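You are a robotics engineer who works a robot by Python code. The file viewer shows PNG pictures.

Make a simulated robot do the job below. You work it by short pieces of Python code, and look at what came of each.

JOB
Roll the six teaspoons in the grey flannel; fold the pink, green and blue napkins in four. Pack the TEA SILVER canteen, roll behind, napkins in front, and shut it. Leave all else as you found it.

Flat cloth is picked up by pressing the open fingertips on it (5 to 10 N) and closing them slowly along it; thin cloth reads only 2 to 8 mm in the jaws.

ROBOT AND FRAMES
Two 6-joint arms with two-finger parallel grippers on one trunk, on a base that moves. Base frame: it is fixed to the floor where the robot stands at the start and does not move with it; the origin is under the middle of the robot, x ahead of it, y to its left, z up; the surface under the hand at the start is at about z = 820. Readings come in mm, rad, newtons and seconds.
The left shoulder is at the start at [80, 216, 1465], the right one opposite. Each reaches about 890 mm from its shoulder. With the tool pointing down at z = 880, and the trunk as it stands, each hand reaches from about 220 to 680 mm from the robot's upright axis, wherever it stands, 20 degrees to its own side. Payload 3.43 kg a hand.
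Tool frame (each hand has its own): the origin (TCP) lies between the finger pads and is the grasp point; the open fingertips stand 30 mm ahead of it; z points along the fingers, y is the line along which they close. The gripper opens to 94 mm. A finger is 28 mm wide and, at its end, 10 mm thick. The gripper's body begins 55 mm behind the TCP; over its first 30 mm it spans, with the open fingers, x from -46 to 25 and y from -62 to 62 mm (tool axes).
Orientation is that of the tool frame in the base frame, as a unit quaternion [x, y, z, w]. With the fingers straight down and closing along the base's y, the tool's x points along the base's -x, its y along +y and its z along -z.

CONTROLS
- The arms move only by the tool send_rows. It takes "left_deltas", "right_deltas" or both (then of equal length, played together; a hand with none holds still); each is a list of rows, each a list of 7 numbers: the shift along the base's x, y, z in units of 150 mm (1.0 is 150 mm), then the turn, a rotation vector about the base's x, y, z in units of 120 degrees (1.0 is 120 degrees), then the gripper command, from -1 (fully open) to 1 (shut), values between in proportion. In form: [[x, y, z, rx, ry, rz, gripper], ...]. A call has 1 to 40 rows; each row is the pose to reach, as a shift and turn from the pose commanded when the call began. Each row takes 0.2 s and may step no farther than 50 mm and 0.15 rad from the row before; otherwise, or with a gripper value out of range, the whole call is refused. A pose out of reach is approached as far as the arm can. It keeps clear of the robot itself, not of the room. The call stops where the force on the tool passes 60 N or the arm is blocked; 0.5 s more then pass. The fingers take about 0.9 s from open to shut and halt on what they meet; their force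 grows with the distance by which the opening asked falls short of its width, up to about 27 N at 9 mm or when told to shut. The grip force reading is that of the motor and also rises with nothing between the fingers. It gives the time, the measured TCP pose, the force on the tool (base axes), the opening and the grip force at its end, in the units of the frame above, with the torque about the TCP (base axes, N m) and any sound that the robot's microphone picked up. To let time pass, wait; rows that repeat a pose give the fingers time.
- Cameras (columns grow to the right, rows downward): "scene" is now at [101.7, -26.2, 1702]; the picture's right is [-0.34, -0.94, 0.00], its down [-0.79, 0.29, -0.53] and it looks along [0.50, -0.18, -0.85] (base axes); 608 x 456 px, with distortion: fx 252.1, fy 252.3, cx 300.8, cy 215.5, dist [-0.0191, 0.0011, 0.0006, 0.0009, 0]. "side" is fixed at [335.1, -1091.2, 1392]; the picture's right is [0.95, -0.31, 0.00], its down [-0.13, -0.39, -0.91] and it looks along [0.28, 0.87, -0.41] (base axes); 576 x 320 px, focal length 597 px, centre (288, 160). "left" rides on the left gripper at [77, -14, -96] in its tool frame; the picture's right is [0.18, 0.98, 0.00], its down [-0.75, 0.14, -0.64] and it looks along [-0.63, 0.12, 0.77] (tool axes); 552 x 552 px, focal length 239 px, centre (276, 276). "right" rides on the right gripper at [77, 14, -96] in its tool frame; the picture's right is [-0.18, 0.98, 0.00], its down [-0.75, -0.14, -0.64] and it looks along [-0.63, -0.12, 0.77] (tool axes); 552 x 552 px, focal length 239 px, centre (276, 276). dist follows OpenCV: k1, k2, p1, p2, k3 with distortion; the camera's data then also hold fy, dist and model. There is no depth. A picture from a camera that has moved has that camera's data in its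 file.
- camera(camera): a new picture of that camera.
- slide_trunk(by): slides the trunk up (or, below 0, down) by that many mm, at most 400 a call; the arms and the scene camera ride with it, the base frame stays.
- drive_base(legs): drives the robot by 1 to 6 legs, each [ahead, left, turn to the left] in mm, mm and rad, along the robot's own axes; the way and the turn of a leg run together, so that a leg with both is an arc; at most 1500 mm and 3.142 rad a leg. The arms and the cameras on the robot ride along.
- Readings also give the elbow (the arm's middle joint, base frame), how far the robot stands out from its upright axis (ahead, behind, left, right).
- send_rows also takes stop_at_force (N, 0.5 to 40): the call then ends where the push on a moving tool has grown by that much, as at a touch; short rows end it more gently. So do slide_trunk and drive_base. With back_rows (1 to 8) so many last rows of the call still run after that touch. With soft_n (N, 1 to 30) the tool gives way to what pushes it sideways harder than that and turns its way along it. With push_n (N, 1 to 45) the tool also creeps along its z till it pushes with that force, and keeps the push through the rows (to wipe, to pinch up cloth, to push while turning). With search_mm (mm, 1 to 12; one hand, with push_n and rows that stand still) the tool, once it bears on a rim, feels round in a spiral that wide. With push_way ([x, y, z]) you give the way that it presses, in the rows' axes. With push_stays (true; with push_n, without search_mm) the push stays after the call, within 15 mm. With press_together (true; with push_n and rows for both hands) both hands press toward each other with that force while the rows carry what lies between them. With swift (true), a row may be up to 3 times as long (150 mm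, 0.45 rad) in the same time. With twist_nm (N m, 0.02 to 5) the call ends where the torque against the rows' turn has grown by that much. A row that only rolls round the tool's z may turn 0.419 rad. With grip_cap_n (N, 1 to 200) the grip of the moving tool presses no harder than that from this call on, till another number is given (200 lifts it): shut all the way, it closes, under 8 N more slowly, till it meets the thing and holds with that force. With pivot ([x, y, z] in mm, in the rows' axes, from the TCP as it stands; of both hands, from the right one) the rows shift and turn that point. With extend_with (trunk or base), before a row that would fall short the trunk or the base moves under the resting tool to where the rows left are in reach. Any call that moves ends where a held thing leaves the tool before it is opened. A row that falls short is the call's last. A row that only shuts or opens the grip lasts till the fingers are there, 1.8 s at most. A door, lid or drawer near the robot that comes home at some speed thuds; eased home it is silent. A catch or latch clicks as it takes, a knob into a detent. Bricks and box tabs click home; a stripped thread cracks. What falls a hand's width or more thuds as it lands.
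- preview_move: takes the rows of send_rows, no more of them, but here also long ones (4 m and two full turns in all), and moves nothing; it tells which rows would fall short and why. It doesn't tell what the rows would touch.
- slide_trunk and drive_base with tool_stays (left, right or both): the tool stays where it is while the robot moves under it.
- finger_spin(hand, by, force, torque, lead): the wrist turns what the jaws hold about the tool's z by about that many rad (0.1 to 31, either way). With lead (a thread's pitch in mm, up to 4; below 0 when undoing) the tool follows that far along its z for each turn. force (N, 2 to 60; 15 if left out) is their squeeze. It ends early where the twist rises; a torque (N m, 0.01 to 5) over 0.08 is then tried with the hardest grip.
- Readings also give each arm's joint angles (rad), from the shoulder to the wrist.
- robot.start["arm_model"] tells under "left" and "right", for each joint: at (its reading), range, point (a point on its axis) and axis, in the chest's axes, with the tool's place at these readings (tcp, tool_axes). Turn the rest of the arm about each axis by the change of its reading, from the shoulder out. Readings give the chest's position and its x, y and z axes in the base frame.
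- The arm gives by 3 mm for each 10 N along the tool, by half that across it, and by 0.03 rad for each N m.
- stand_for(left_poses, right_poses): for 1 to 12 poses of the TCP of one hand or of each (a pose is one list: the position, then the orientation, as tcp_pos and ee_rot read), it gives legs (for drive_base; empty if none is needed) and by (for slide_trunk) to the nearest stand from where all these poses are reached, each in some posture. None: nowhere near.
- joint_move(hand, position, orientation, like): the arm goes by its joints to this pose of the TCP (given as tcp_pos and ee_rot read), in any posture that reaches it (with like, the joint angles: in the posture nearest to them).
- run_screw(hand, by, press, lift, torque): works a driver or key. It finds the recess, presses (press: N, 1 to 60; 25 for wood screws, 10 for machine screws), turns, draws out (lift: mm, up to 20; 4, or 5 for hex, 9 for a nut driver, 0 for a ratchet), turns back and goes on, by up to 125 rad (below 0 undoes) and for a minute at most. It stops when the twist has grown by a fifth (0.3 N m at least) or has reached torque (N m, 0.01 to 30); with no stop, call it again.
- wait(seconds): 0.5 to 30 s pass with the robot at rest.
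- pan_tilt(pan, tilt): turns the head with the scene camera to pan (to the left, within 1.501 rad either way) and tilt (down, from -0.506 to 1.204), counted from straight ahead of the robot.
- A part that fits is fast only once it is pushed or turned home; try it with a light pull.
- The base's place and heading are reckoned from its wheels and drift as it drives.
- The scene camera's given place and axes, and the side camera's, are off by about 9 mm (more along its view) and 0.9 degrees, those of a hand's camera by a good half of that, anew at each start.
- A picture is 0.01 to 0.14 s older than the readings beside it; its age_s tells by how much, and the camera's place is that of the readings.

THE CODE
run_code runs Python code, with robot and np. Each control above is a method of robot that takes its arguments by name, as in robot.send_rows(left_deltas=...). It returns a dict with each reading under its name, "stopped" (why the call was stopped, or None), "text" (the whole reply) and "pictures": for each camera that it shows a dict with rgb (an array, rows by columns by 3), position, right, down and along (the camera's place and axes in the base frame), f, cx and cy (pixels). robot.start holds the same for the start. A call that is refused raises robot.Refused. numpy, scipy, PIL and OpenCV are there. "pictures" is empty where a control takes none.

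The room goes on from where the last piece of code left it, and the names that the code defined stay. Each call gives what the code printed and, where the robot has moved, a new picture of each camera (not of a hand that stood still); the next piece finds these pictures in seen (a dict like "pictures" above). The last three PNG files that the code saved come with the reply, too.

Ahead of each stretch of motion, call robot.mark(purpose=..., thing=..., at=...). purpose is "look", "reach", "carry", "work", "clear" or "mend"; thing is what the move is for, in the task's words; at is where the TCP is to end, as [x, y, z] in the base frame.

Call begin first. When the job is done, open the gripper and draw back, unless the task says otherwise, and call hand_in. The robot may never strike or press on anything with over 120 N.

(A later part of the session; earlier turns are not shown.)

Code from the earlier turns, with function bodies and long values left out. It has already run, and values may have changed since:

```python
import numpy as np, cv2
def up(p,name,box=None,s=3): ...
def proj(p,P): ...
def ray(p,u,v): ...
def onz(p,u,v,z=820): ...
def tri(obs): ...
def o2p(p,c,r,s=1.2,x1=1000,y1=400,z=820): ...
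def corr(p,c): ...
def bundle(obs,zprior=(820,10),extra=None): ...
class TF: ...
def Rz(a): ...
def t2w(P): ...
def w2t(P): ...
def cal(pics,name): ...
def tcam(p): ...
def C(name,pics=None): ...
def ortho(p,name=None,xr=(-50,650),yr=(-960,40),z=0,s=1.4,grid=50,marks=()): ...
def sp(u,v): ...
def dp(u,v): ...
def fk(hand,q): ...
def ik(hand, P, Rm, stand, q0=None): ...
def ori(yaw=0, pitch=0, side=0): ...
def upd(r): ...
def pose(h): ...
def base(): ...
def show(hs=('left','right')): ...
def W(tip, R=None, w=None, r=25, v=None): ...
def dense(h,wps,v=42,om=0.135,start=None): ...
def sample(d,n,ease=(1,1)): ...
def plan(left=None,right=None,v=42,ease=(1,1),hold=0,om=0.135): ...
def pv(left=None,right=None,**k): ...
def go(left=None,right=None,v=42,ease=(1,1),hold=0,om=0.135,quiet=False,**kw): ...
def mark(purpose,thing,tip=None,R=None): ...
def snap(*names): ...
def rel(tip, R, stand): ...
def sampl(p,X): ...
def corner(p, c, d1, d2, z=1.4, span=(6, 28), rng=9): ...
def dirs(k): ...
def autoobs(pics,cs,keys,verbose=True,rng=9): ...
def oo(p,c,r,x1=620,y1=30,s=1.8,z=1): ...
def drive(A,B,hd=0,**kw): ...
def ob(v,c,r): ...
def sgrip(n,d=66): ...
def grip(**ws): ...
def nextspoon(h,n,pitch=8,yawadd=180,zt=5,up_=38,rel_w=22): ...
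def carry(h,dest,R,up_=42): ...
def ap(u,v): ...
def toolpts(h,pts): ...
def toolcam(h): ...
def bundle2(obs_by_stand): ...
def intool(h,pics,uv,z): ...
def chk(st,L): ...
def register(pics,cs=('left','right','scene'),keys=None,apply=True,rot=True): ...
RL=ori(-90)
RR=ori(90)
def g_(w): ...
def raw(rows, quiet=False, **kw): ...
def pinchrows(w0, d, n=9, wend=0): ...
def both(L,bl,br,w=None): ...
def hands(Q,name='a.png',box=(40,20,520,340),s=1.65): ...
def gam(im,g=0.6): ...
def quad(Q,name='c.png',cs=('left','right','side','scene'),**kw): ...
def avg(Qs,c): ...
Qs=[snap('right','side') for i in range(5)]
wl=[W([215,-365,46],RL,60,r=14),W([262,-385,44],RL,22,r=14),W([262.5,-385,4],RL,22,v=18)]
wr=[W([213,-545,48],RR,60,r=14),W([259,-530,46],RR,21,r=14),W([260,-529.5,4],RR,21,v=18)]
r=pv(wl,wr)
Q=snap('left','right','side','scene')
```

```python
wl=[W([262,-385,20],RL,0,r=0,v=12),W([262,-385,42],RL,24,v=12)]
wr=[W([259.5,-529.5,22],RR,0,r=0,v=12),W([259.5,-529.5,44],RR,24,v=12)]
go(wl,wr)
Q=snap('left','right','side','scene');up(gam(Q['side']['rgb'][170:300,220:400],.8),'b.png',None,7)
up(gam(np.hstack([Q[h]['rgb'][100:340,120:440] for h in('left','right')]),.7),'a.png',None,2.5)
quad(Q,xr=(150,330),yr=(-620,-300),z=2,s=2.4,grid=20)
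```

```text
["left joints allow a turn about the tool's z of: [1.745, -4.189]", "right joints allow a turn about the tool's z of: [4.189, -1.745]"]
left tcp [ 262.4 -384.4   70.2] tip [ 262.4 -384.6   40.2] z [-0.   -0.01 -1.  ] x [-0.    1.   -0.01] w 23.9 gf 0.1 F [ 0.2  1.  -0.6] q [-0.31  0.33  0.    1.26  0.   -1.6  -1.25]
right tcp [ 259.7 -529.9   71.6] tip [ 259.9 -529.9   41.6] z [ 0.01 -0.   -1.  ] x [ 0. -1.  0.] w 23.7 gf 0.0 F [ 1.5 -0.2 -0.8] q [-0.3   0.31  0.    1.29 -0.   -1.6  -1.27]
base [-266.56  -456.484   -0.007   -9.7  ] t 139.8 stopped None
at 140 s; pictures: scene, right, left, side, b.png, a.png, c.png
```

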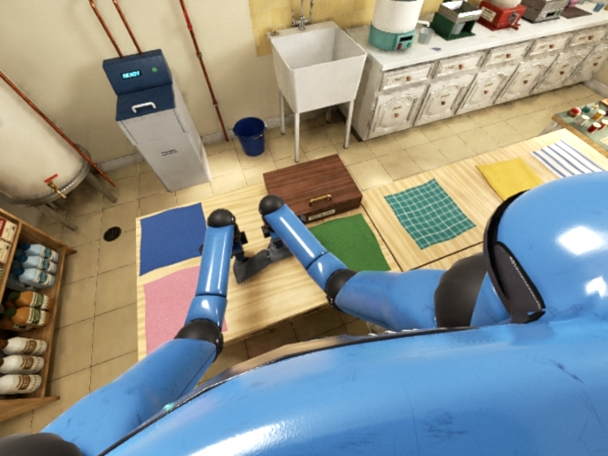

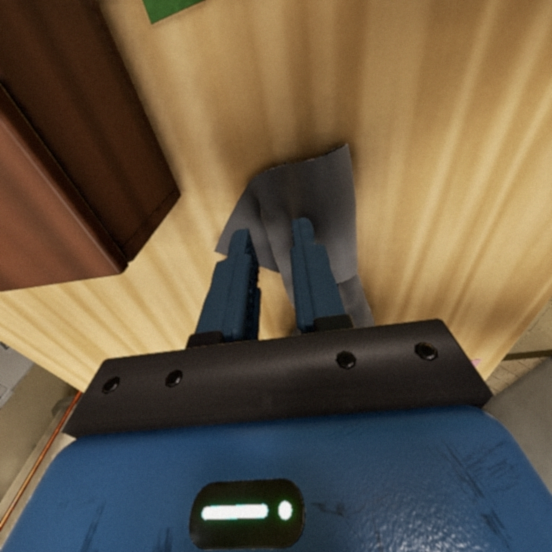

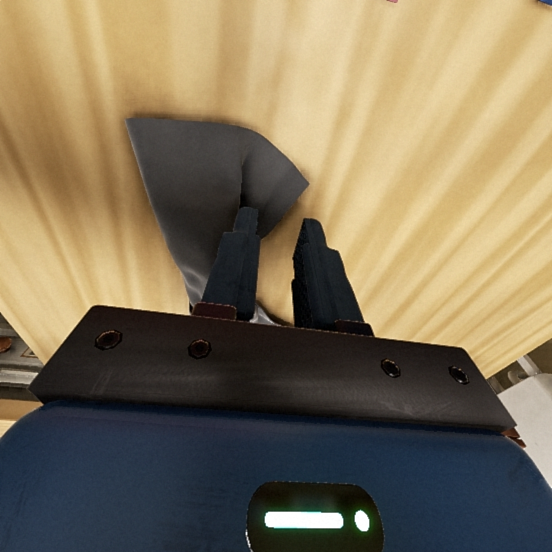

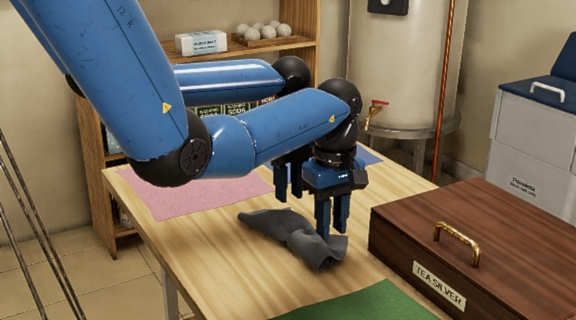

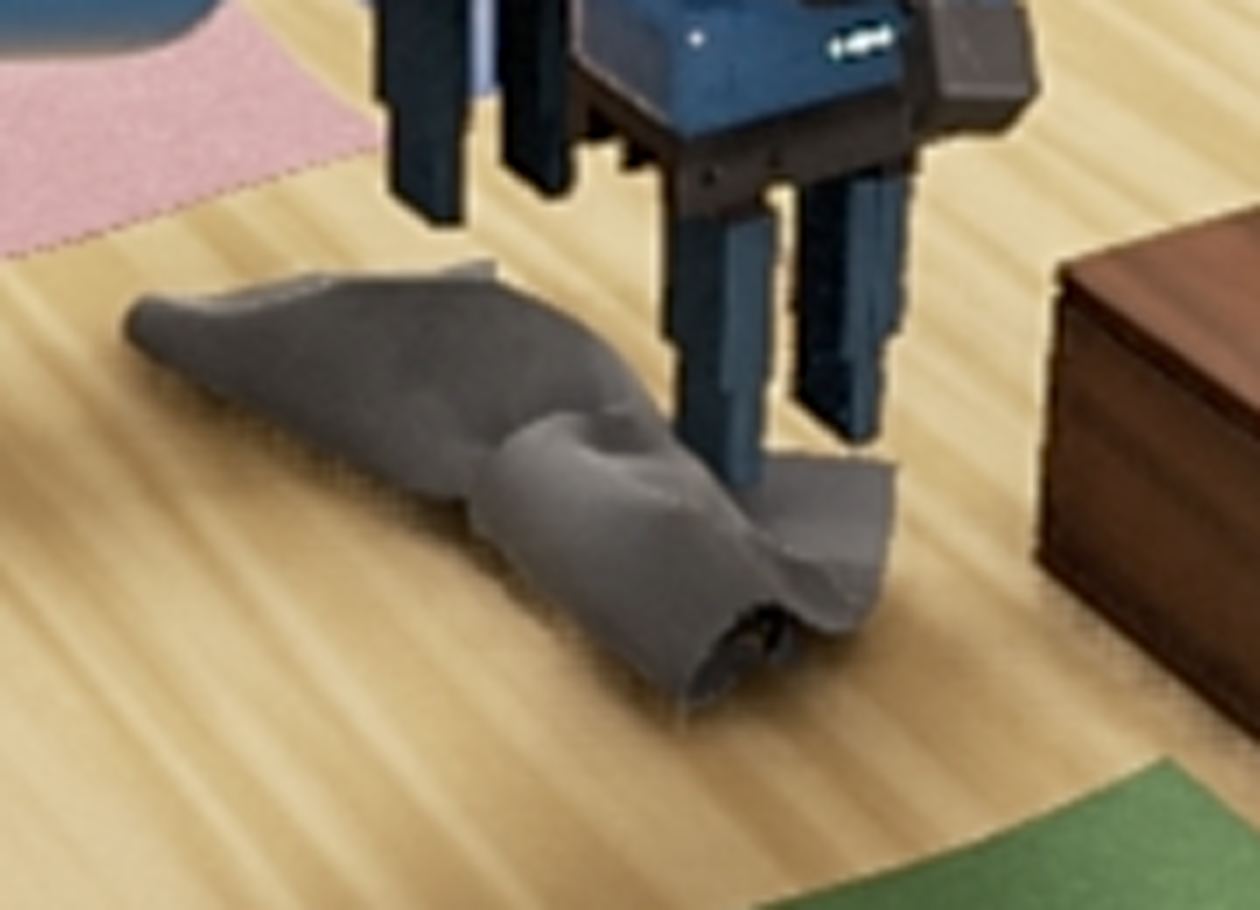

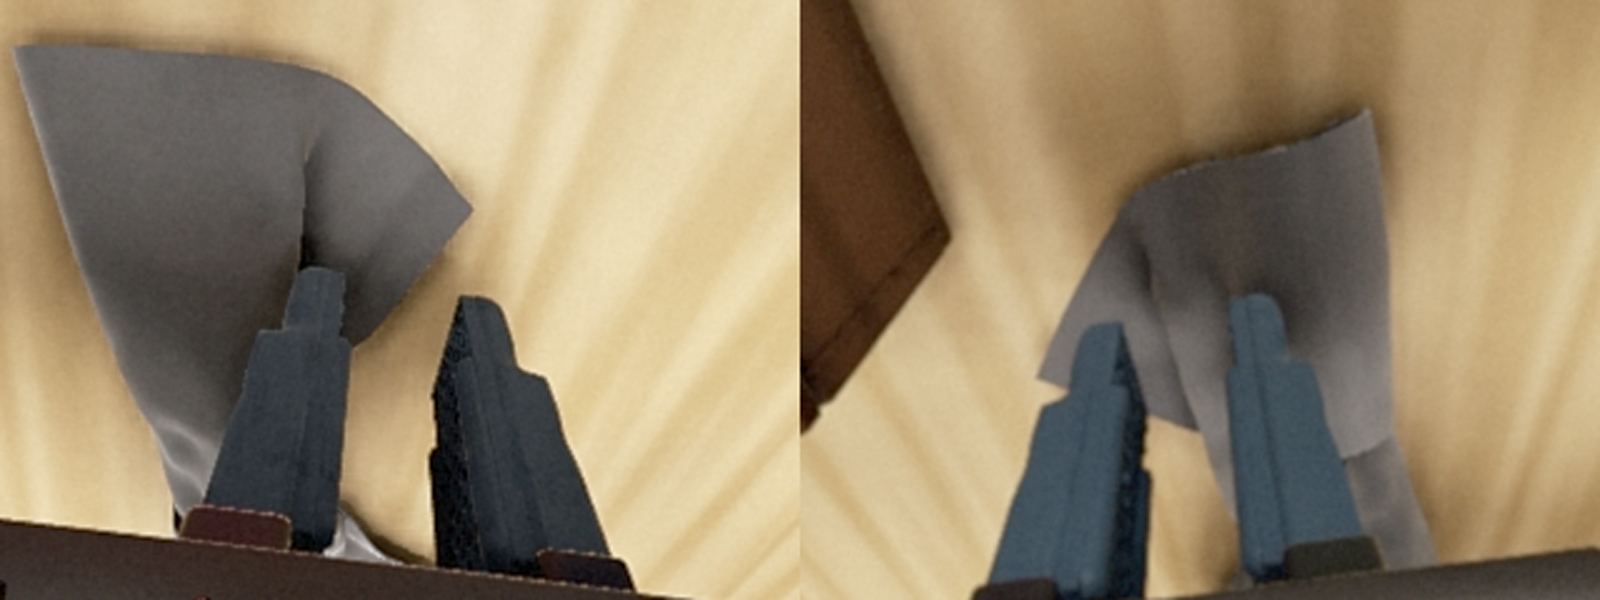

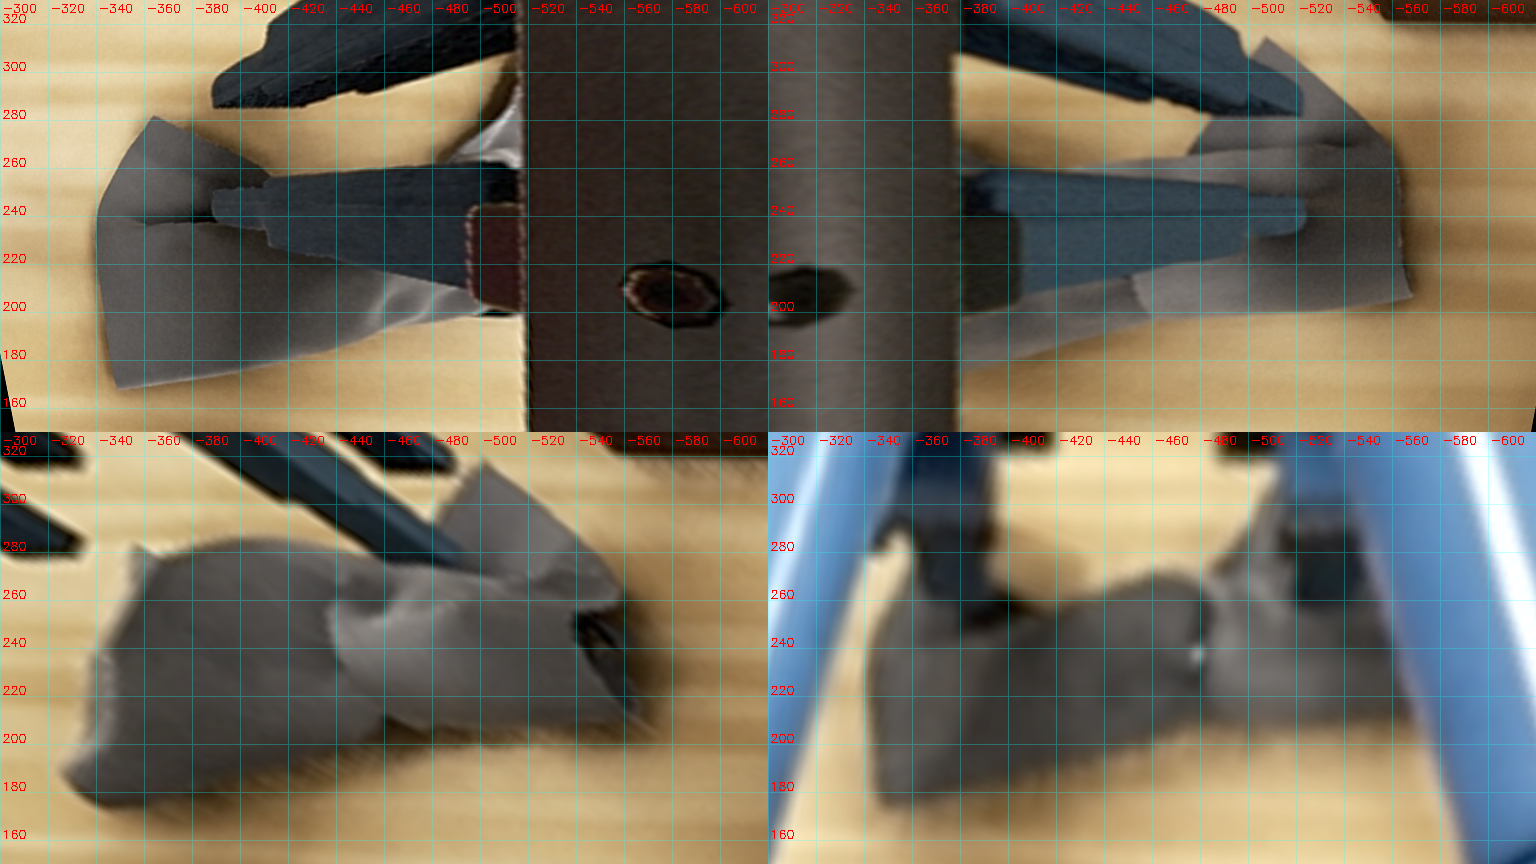

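```python
RR2=ori(110)
wl=[W([263.5,-367,26],RL,21,r=10),W([263.5,-366,5],RL,21,v=14)]
wr=[W([294,-515.5,34],RR2,22,r=10),W([294,-515.5,5],RR2,22,v=14)]
r=pv(wl,wr)
if 'every row' in r['text']:
    mark('mend','grey flannel',[294,-515.5,2],RR2);go(wl,wr)
    Q=snap('left','right','side','scene')
    up(gam(np.hstack([Q[h]['rgb'][100:340,120:440] for h in('left','right')]),.7),'a.png',None,2.5)
    quad(Q,cs=('left','right'),xr=(200,340),yr=(-580,-320),z=2,s=3,grid=20)
```

```text
6 rows: every row is in reach
["left joints allow a turn about the tool's z of: [1.571, -4.189]", "right joints allow a turn about the tool's z of: [4.538, -1.396]"]
left tcp [ 262.8 -366.4   35. ] tip [ 262.8 -366.3    5. ] z [ 0.  0. -1.] x [-0.  1.  0.] w 21.1 gf 0.0 F [ 1.9 -0.3  0.4] q [-0.28  0.33  0.    1.15 -0.   -1.48 -1.28]
right tcp [ 294.5 -515.6   35.1] tip [ 294.5 -515.7    5.1] z [-0. -0. -1.] x [ 0.34 -0.94  0.  ] w 23.7 gf 0.0 F [ 0.2 -1.9 -0.3] q [-0.31  0.47  0.    0.94  0.   -1.41 -1.6 ]
base [-266.56  -456.484   -0.007   -9.7  ] t 141.5 stopped None
at 143 s; pictures: scene, right, left, side, a.png, c.png
```

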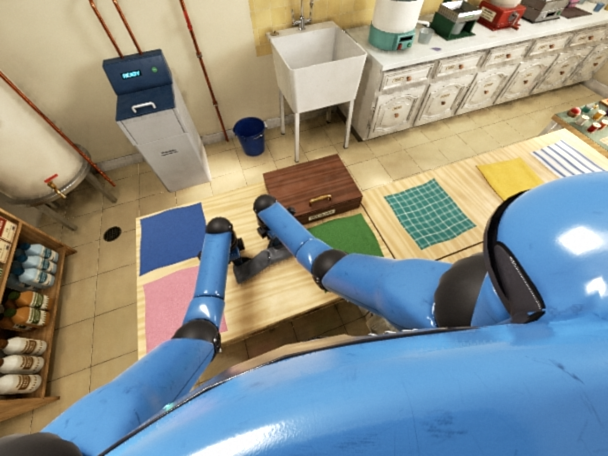

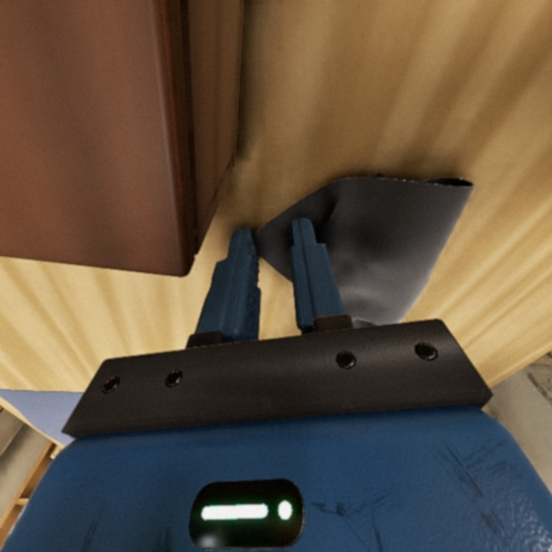

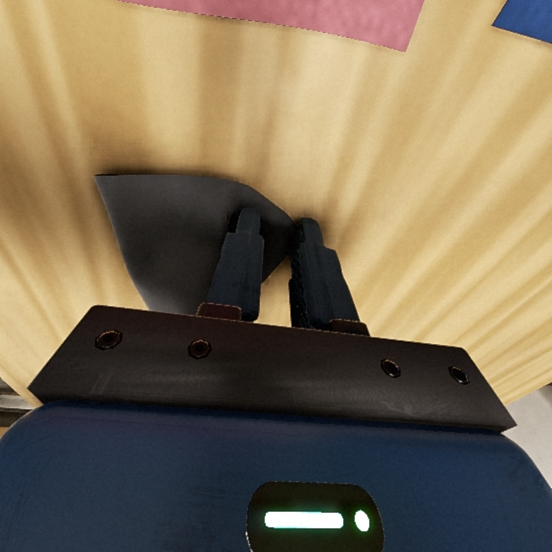

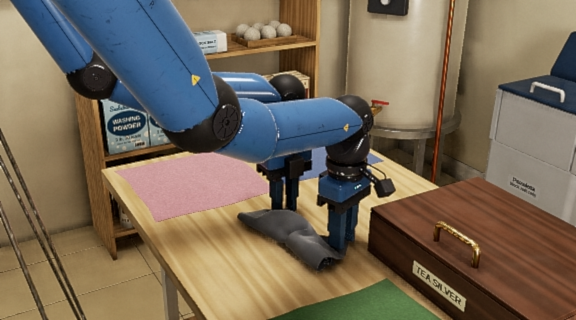

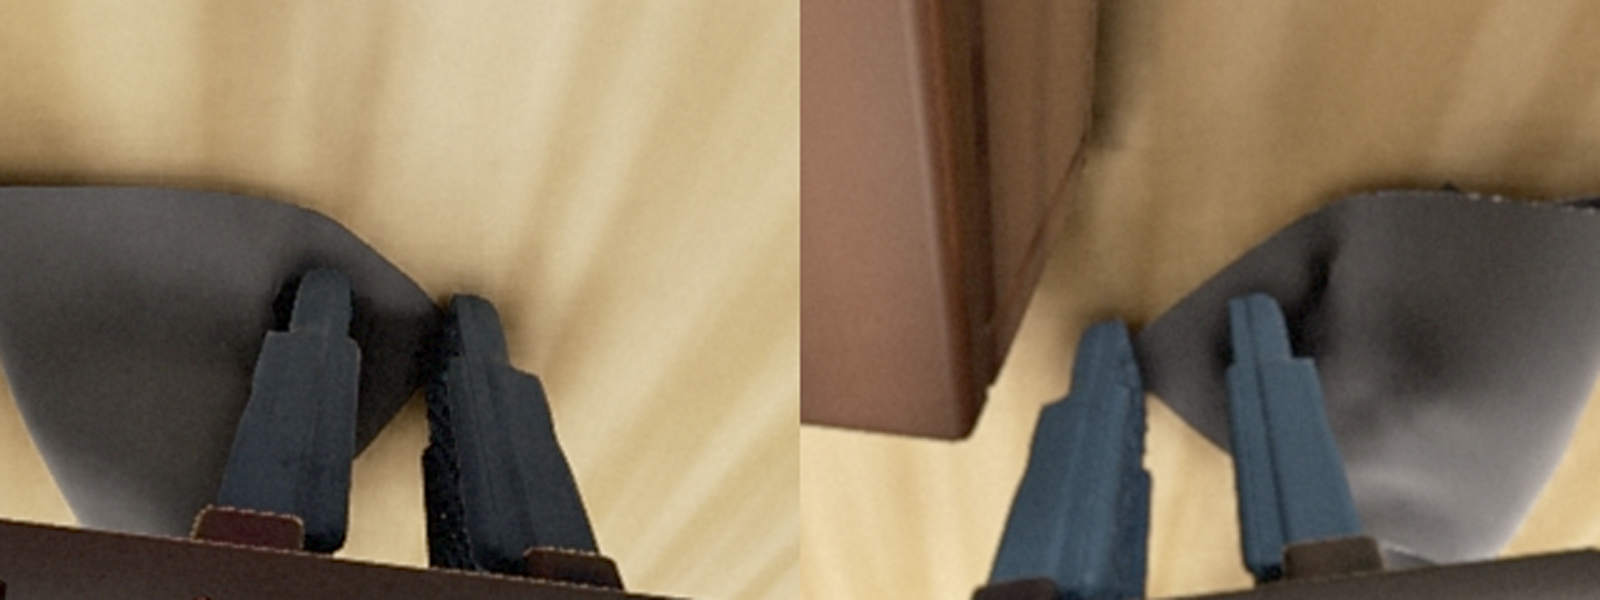

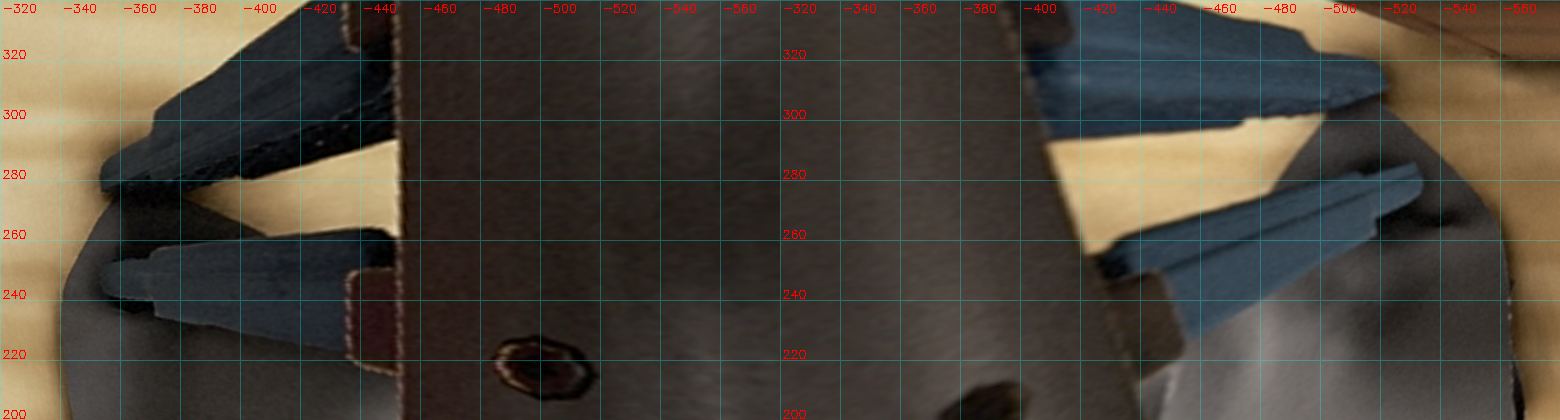

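```python
raw({'left':[(0,0,0,w) for w in(21,21,21,14,7,0)],'right':[(0,0,0,w) for w in(23.7,23.7,23.7,16,8,0)]},push_n=7)
Q=snap('left','right','side','scene');up(gam(Q['side']['rgb'][170:300,220:400],.8),'b.png',None,7)
up(gam(np.hstack([Q[h]['rgb'][100:340,120:440] for h in('left','right')]),.7),'a.png',None,2.5)
```

```text
['left_mean force: [0.42, -0.72, 5.14]', 'right_mean force: [-0.06, -1.09, 5.75]']
left tcp [ 263.5 -367.1   31.7] tip [ 263.7 -366.9    1.7] z [ 0.01  0.01 -1.  ] x [-0.    1.    0.01] w 1.8 gf 19.0 F [ 0.1 -0.4  7.9] q [-0.28  0.34  0.    1.13 -0.01 -1.46 -1.28]
right tcp [ 293.7 -515.1   32.3] tip [ 293.7 -515.2    2.3] z [-0. -0. -1.] x [ 0.34 -0.94  0.  ] w 2.1 gf 16.0 F [ 0.4 -1.2  5.4] q [-0.31  0.48  0.    0.91 -0.   -1.39 -1.61]
base [-266.56  -456.484   -0.007   -9.6  ] t 148.4 stopped None
at 149 s; pictures: scene, right, left, side, b.png, a.png
```

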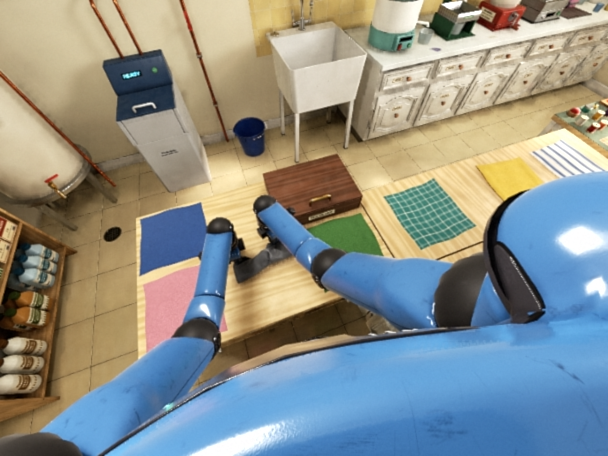

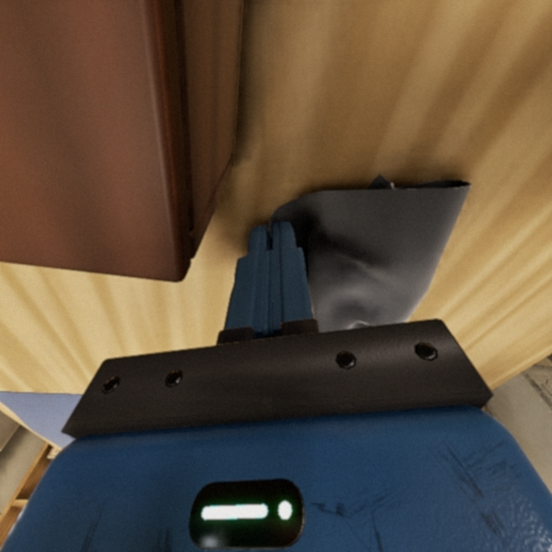

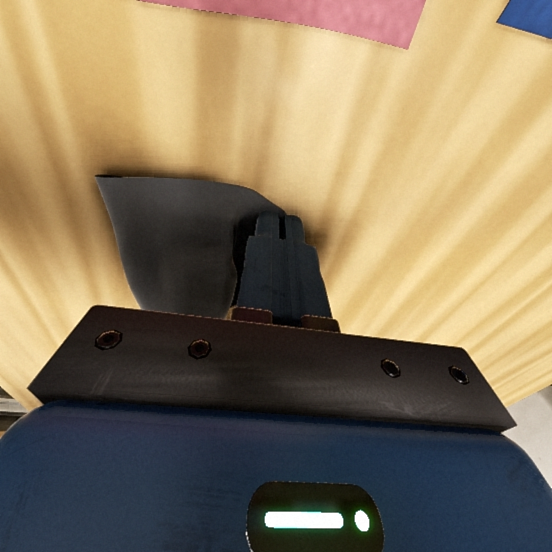

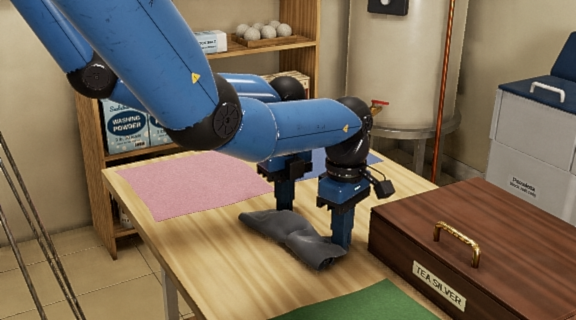

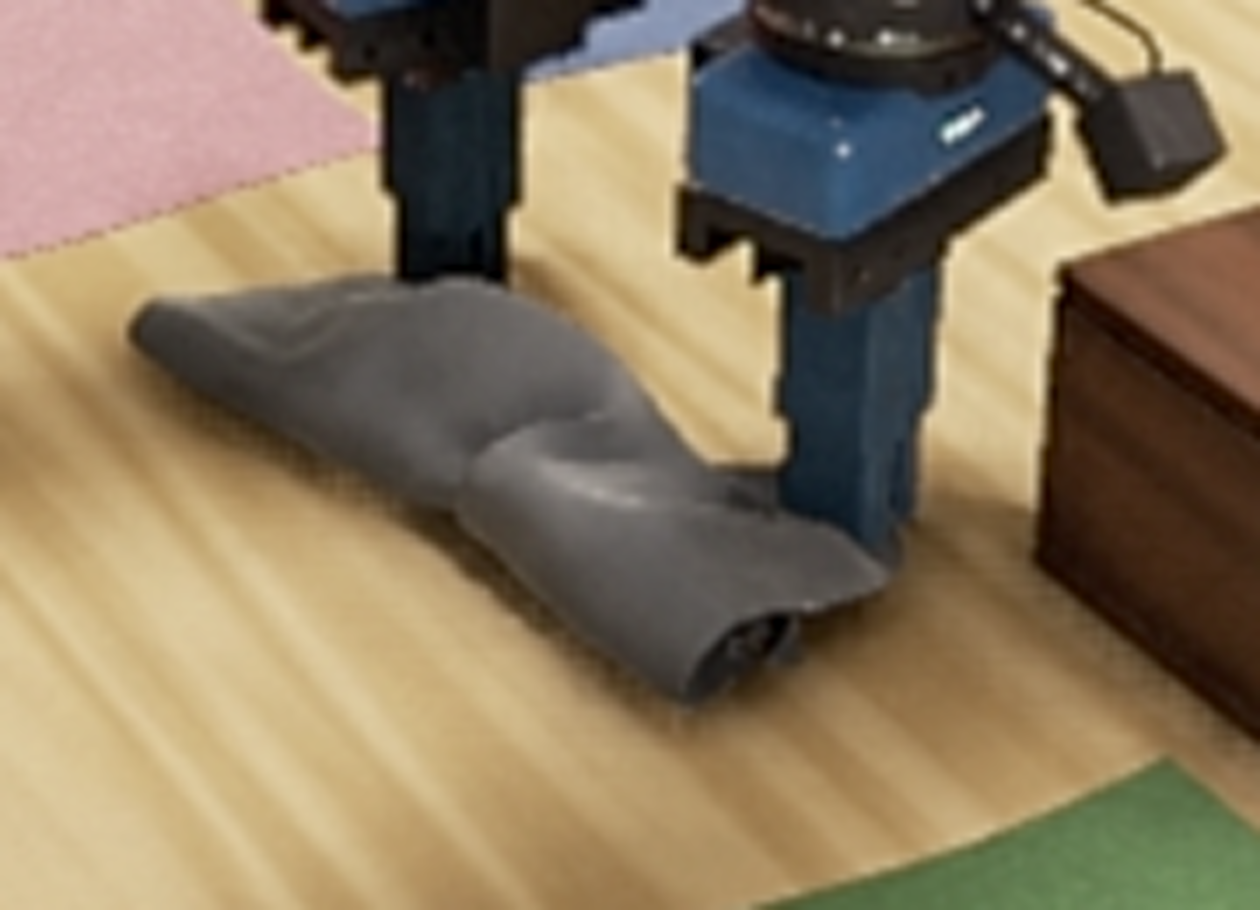

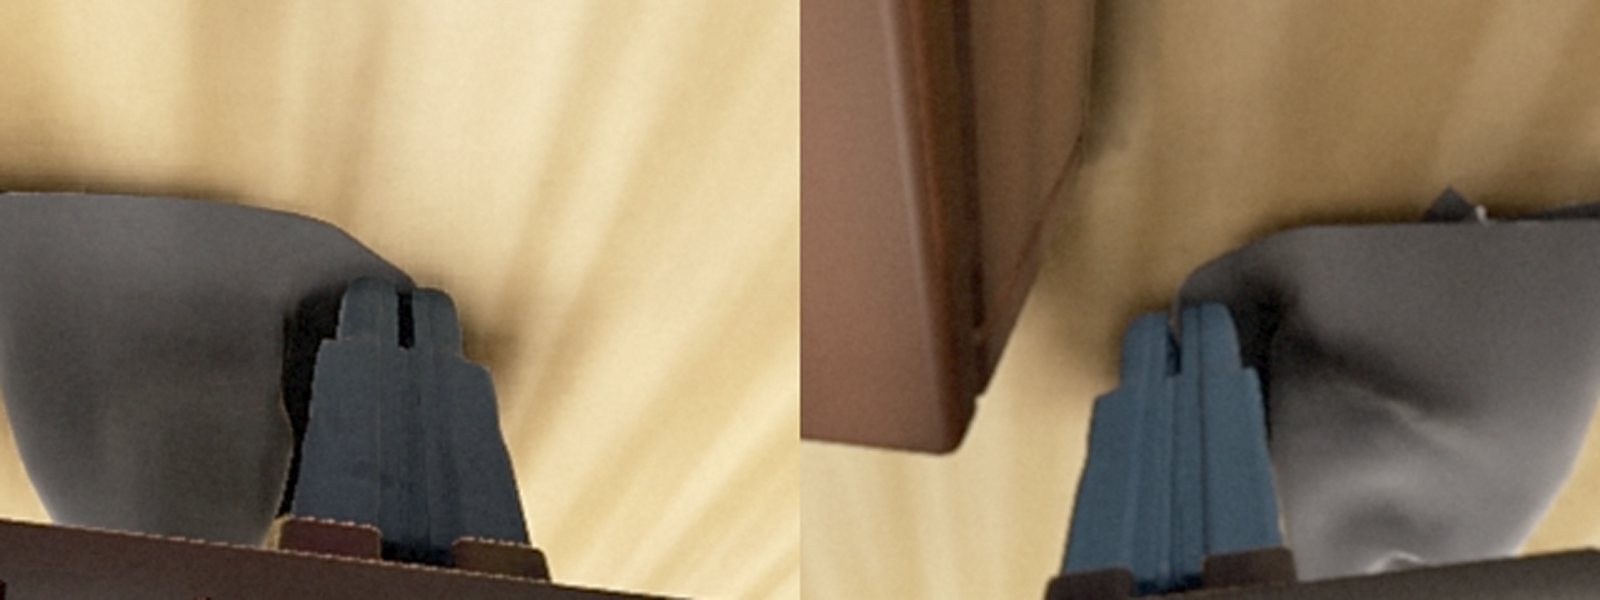

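```python
wl=[W([252,-358,40],RL,r=20,v=16),W([205,-346,84],RL,r=25,v=18),W([150,-342,88],ori(-90,5),v=18)]
wr=[W([280,-532,42],ori(104),r=20,v=16),W([232,-562,84],ori(96),r=25,v=18),W([172,-570,88],ori(90,5),v=18)]
r=pv(wl,wr)
if 'every row' in r['text']:
    mark('mend','grey flannel',[95,-570,8],RR);go(wl,wr,ease=(1,0))
    Q=snap('left','right','side','scene');up(gam(Q['side']['rgb'][160:310,190:390],.8),'b.png',None,7)
    up(gam(np.hstack([Q[h]['rgb'][80:340,100:460] for h in('left','right')]),.7),'a.png',None,2.2)
```

```text
12 rows: every row is in reach
["left joints allow a turn about the tool's z of: [1.745, -4.189]", "right joints allow a turn about the tool's z of: [4.189, -1.571]"]
left tcp [ 145.7 -342.4  114. ] tip [ 148.2 -342.6   84.1] z [ 0.08 -0.01 -1.  ] x [-0.    1.   -0.01] w 1.8 gf 19.3 F [ 1.2 -5.9 -0.1] q [-0.32 -0.06  0.    1.89 -0.02 -1.75 -1.25]
right tcp [ 168.5 -569.   115.4] tip [ 171.1 -568.7   85.5] z [ 0.09  0.01 -1.  ] x [-0.   -1.   -0.01] w 2.1 gf 15.6 F [ 1.1  6.4 -1.7] q [-0.28 -0.    0.    1.84 -0.01 -1.75 -1.29]
base [-266.56  -456.484   -0.007   -9.7  ] t 151.5 stopped None
at 153 s; pictures: scene, right, left, side, b.png, a.png
```

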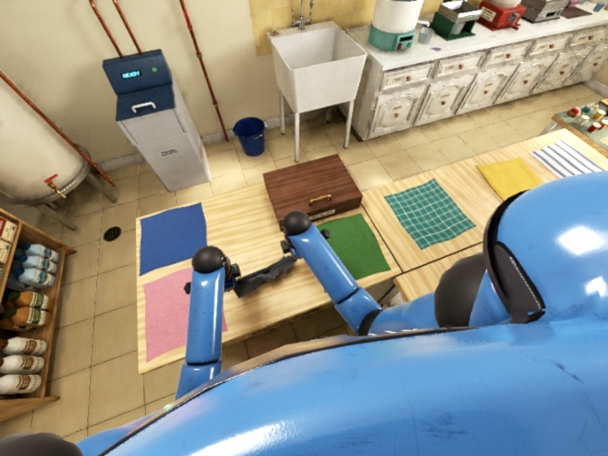

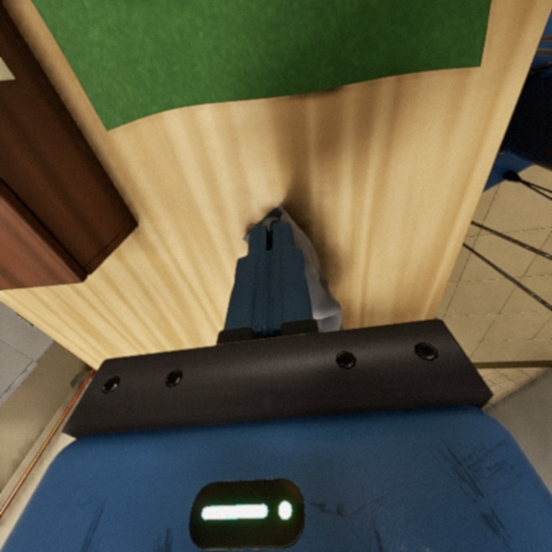

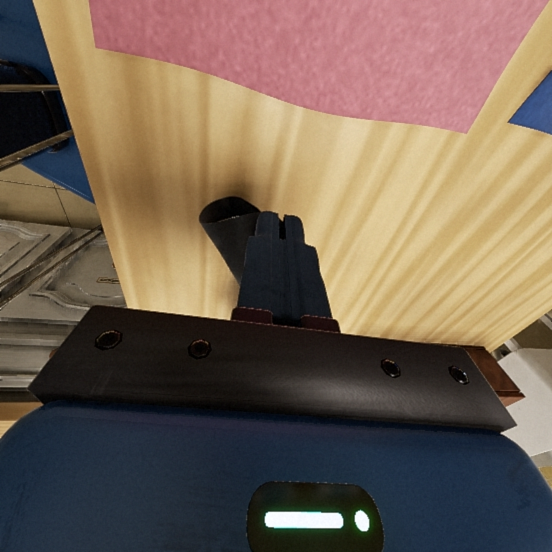

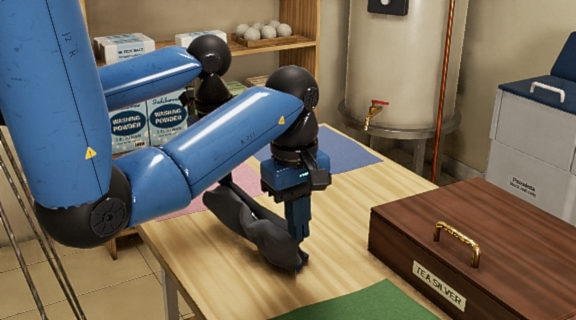

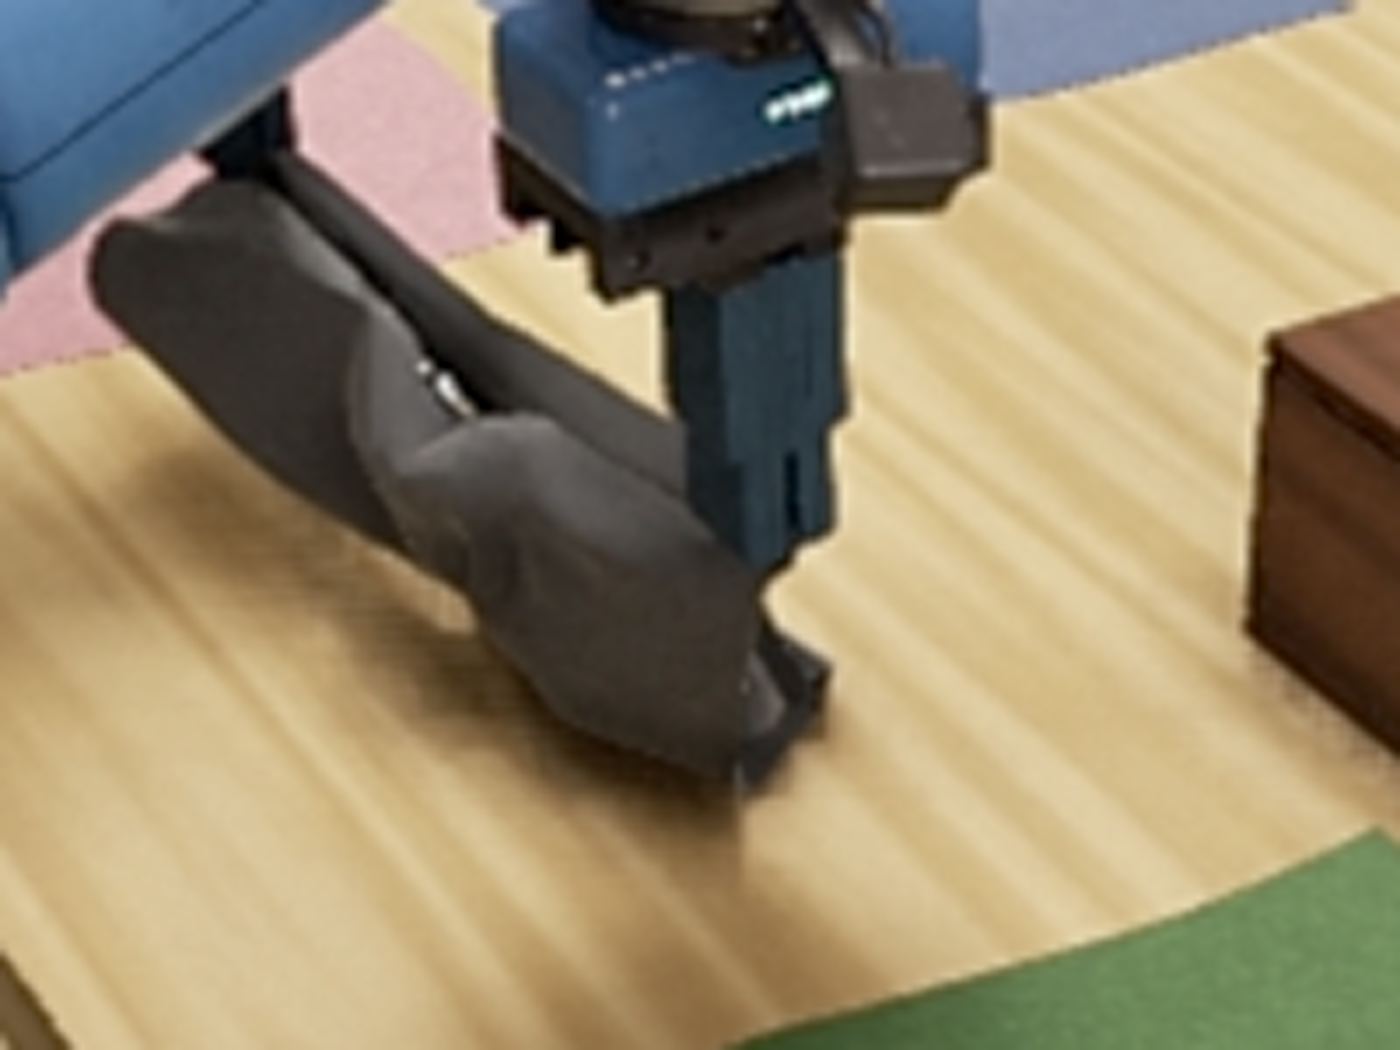

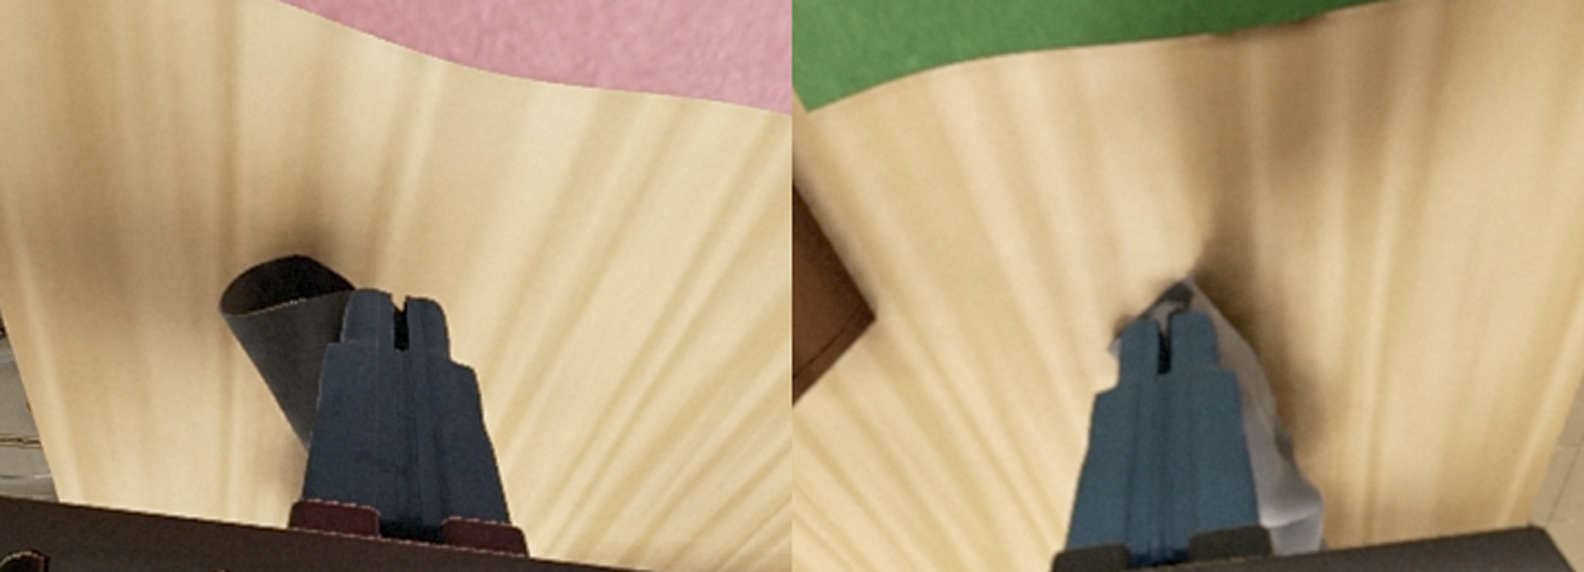

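```python
up(gam(seen['side']['rgb'][170:285,195:325],0.55),'a.png',None,11)
up(gam(seen['scene']['rgb'][235:310,215:315],0.55),'b.png',None,13)
up(gam(np.hstack([seen['left']['rgb'][170:320,170:340],seen['right']['rgb'][185:335,200:370]]),.5),'c.png',None,4.6)
```

```text
at 153 s; pictures: a.png, b.png, c.png
```

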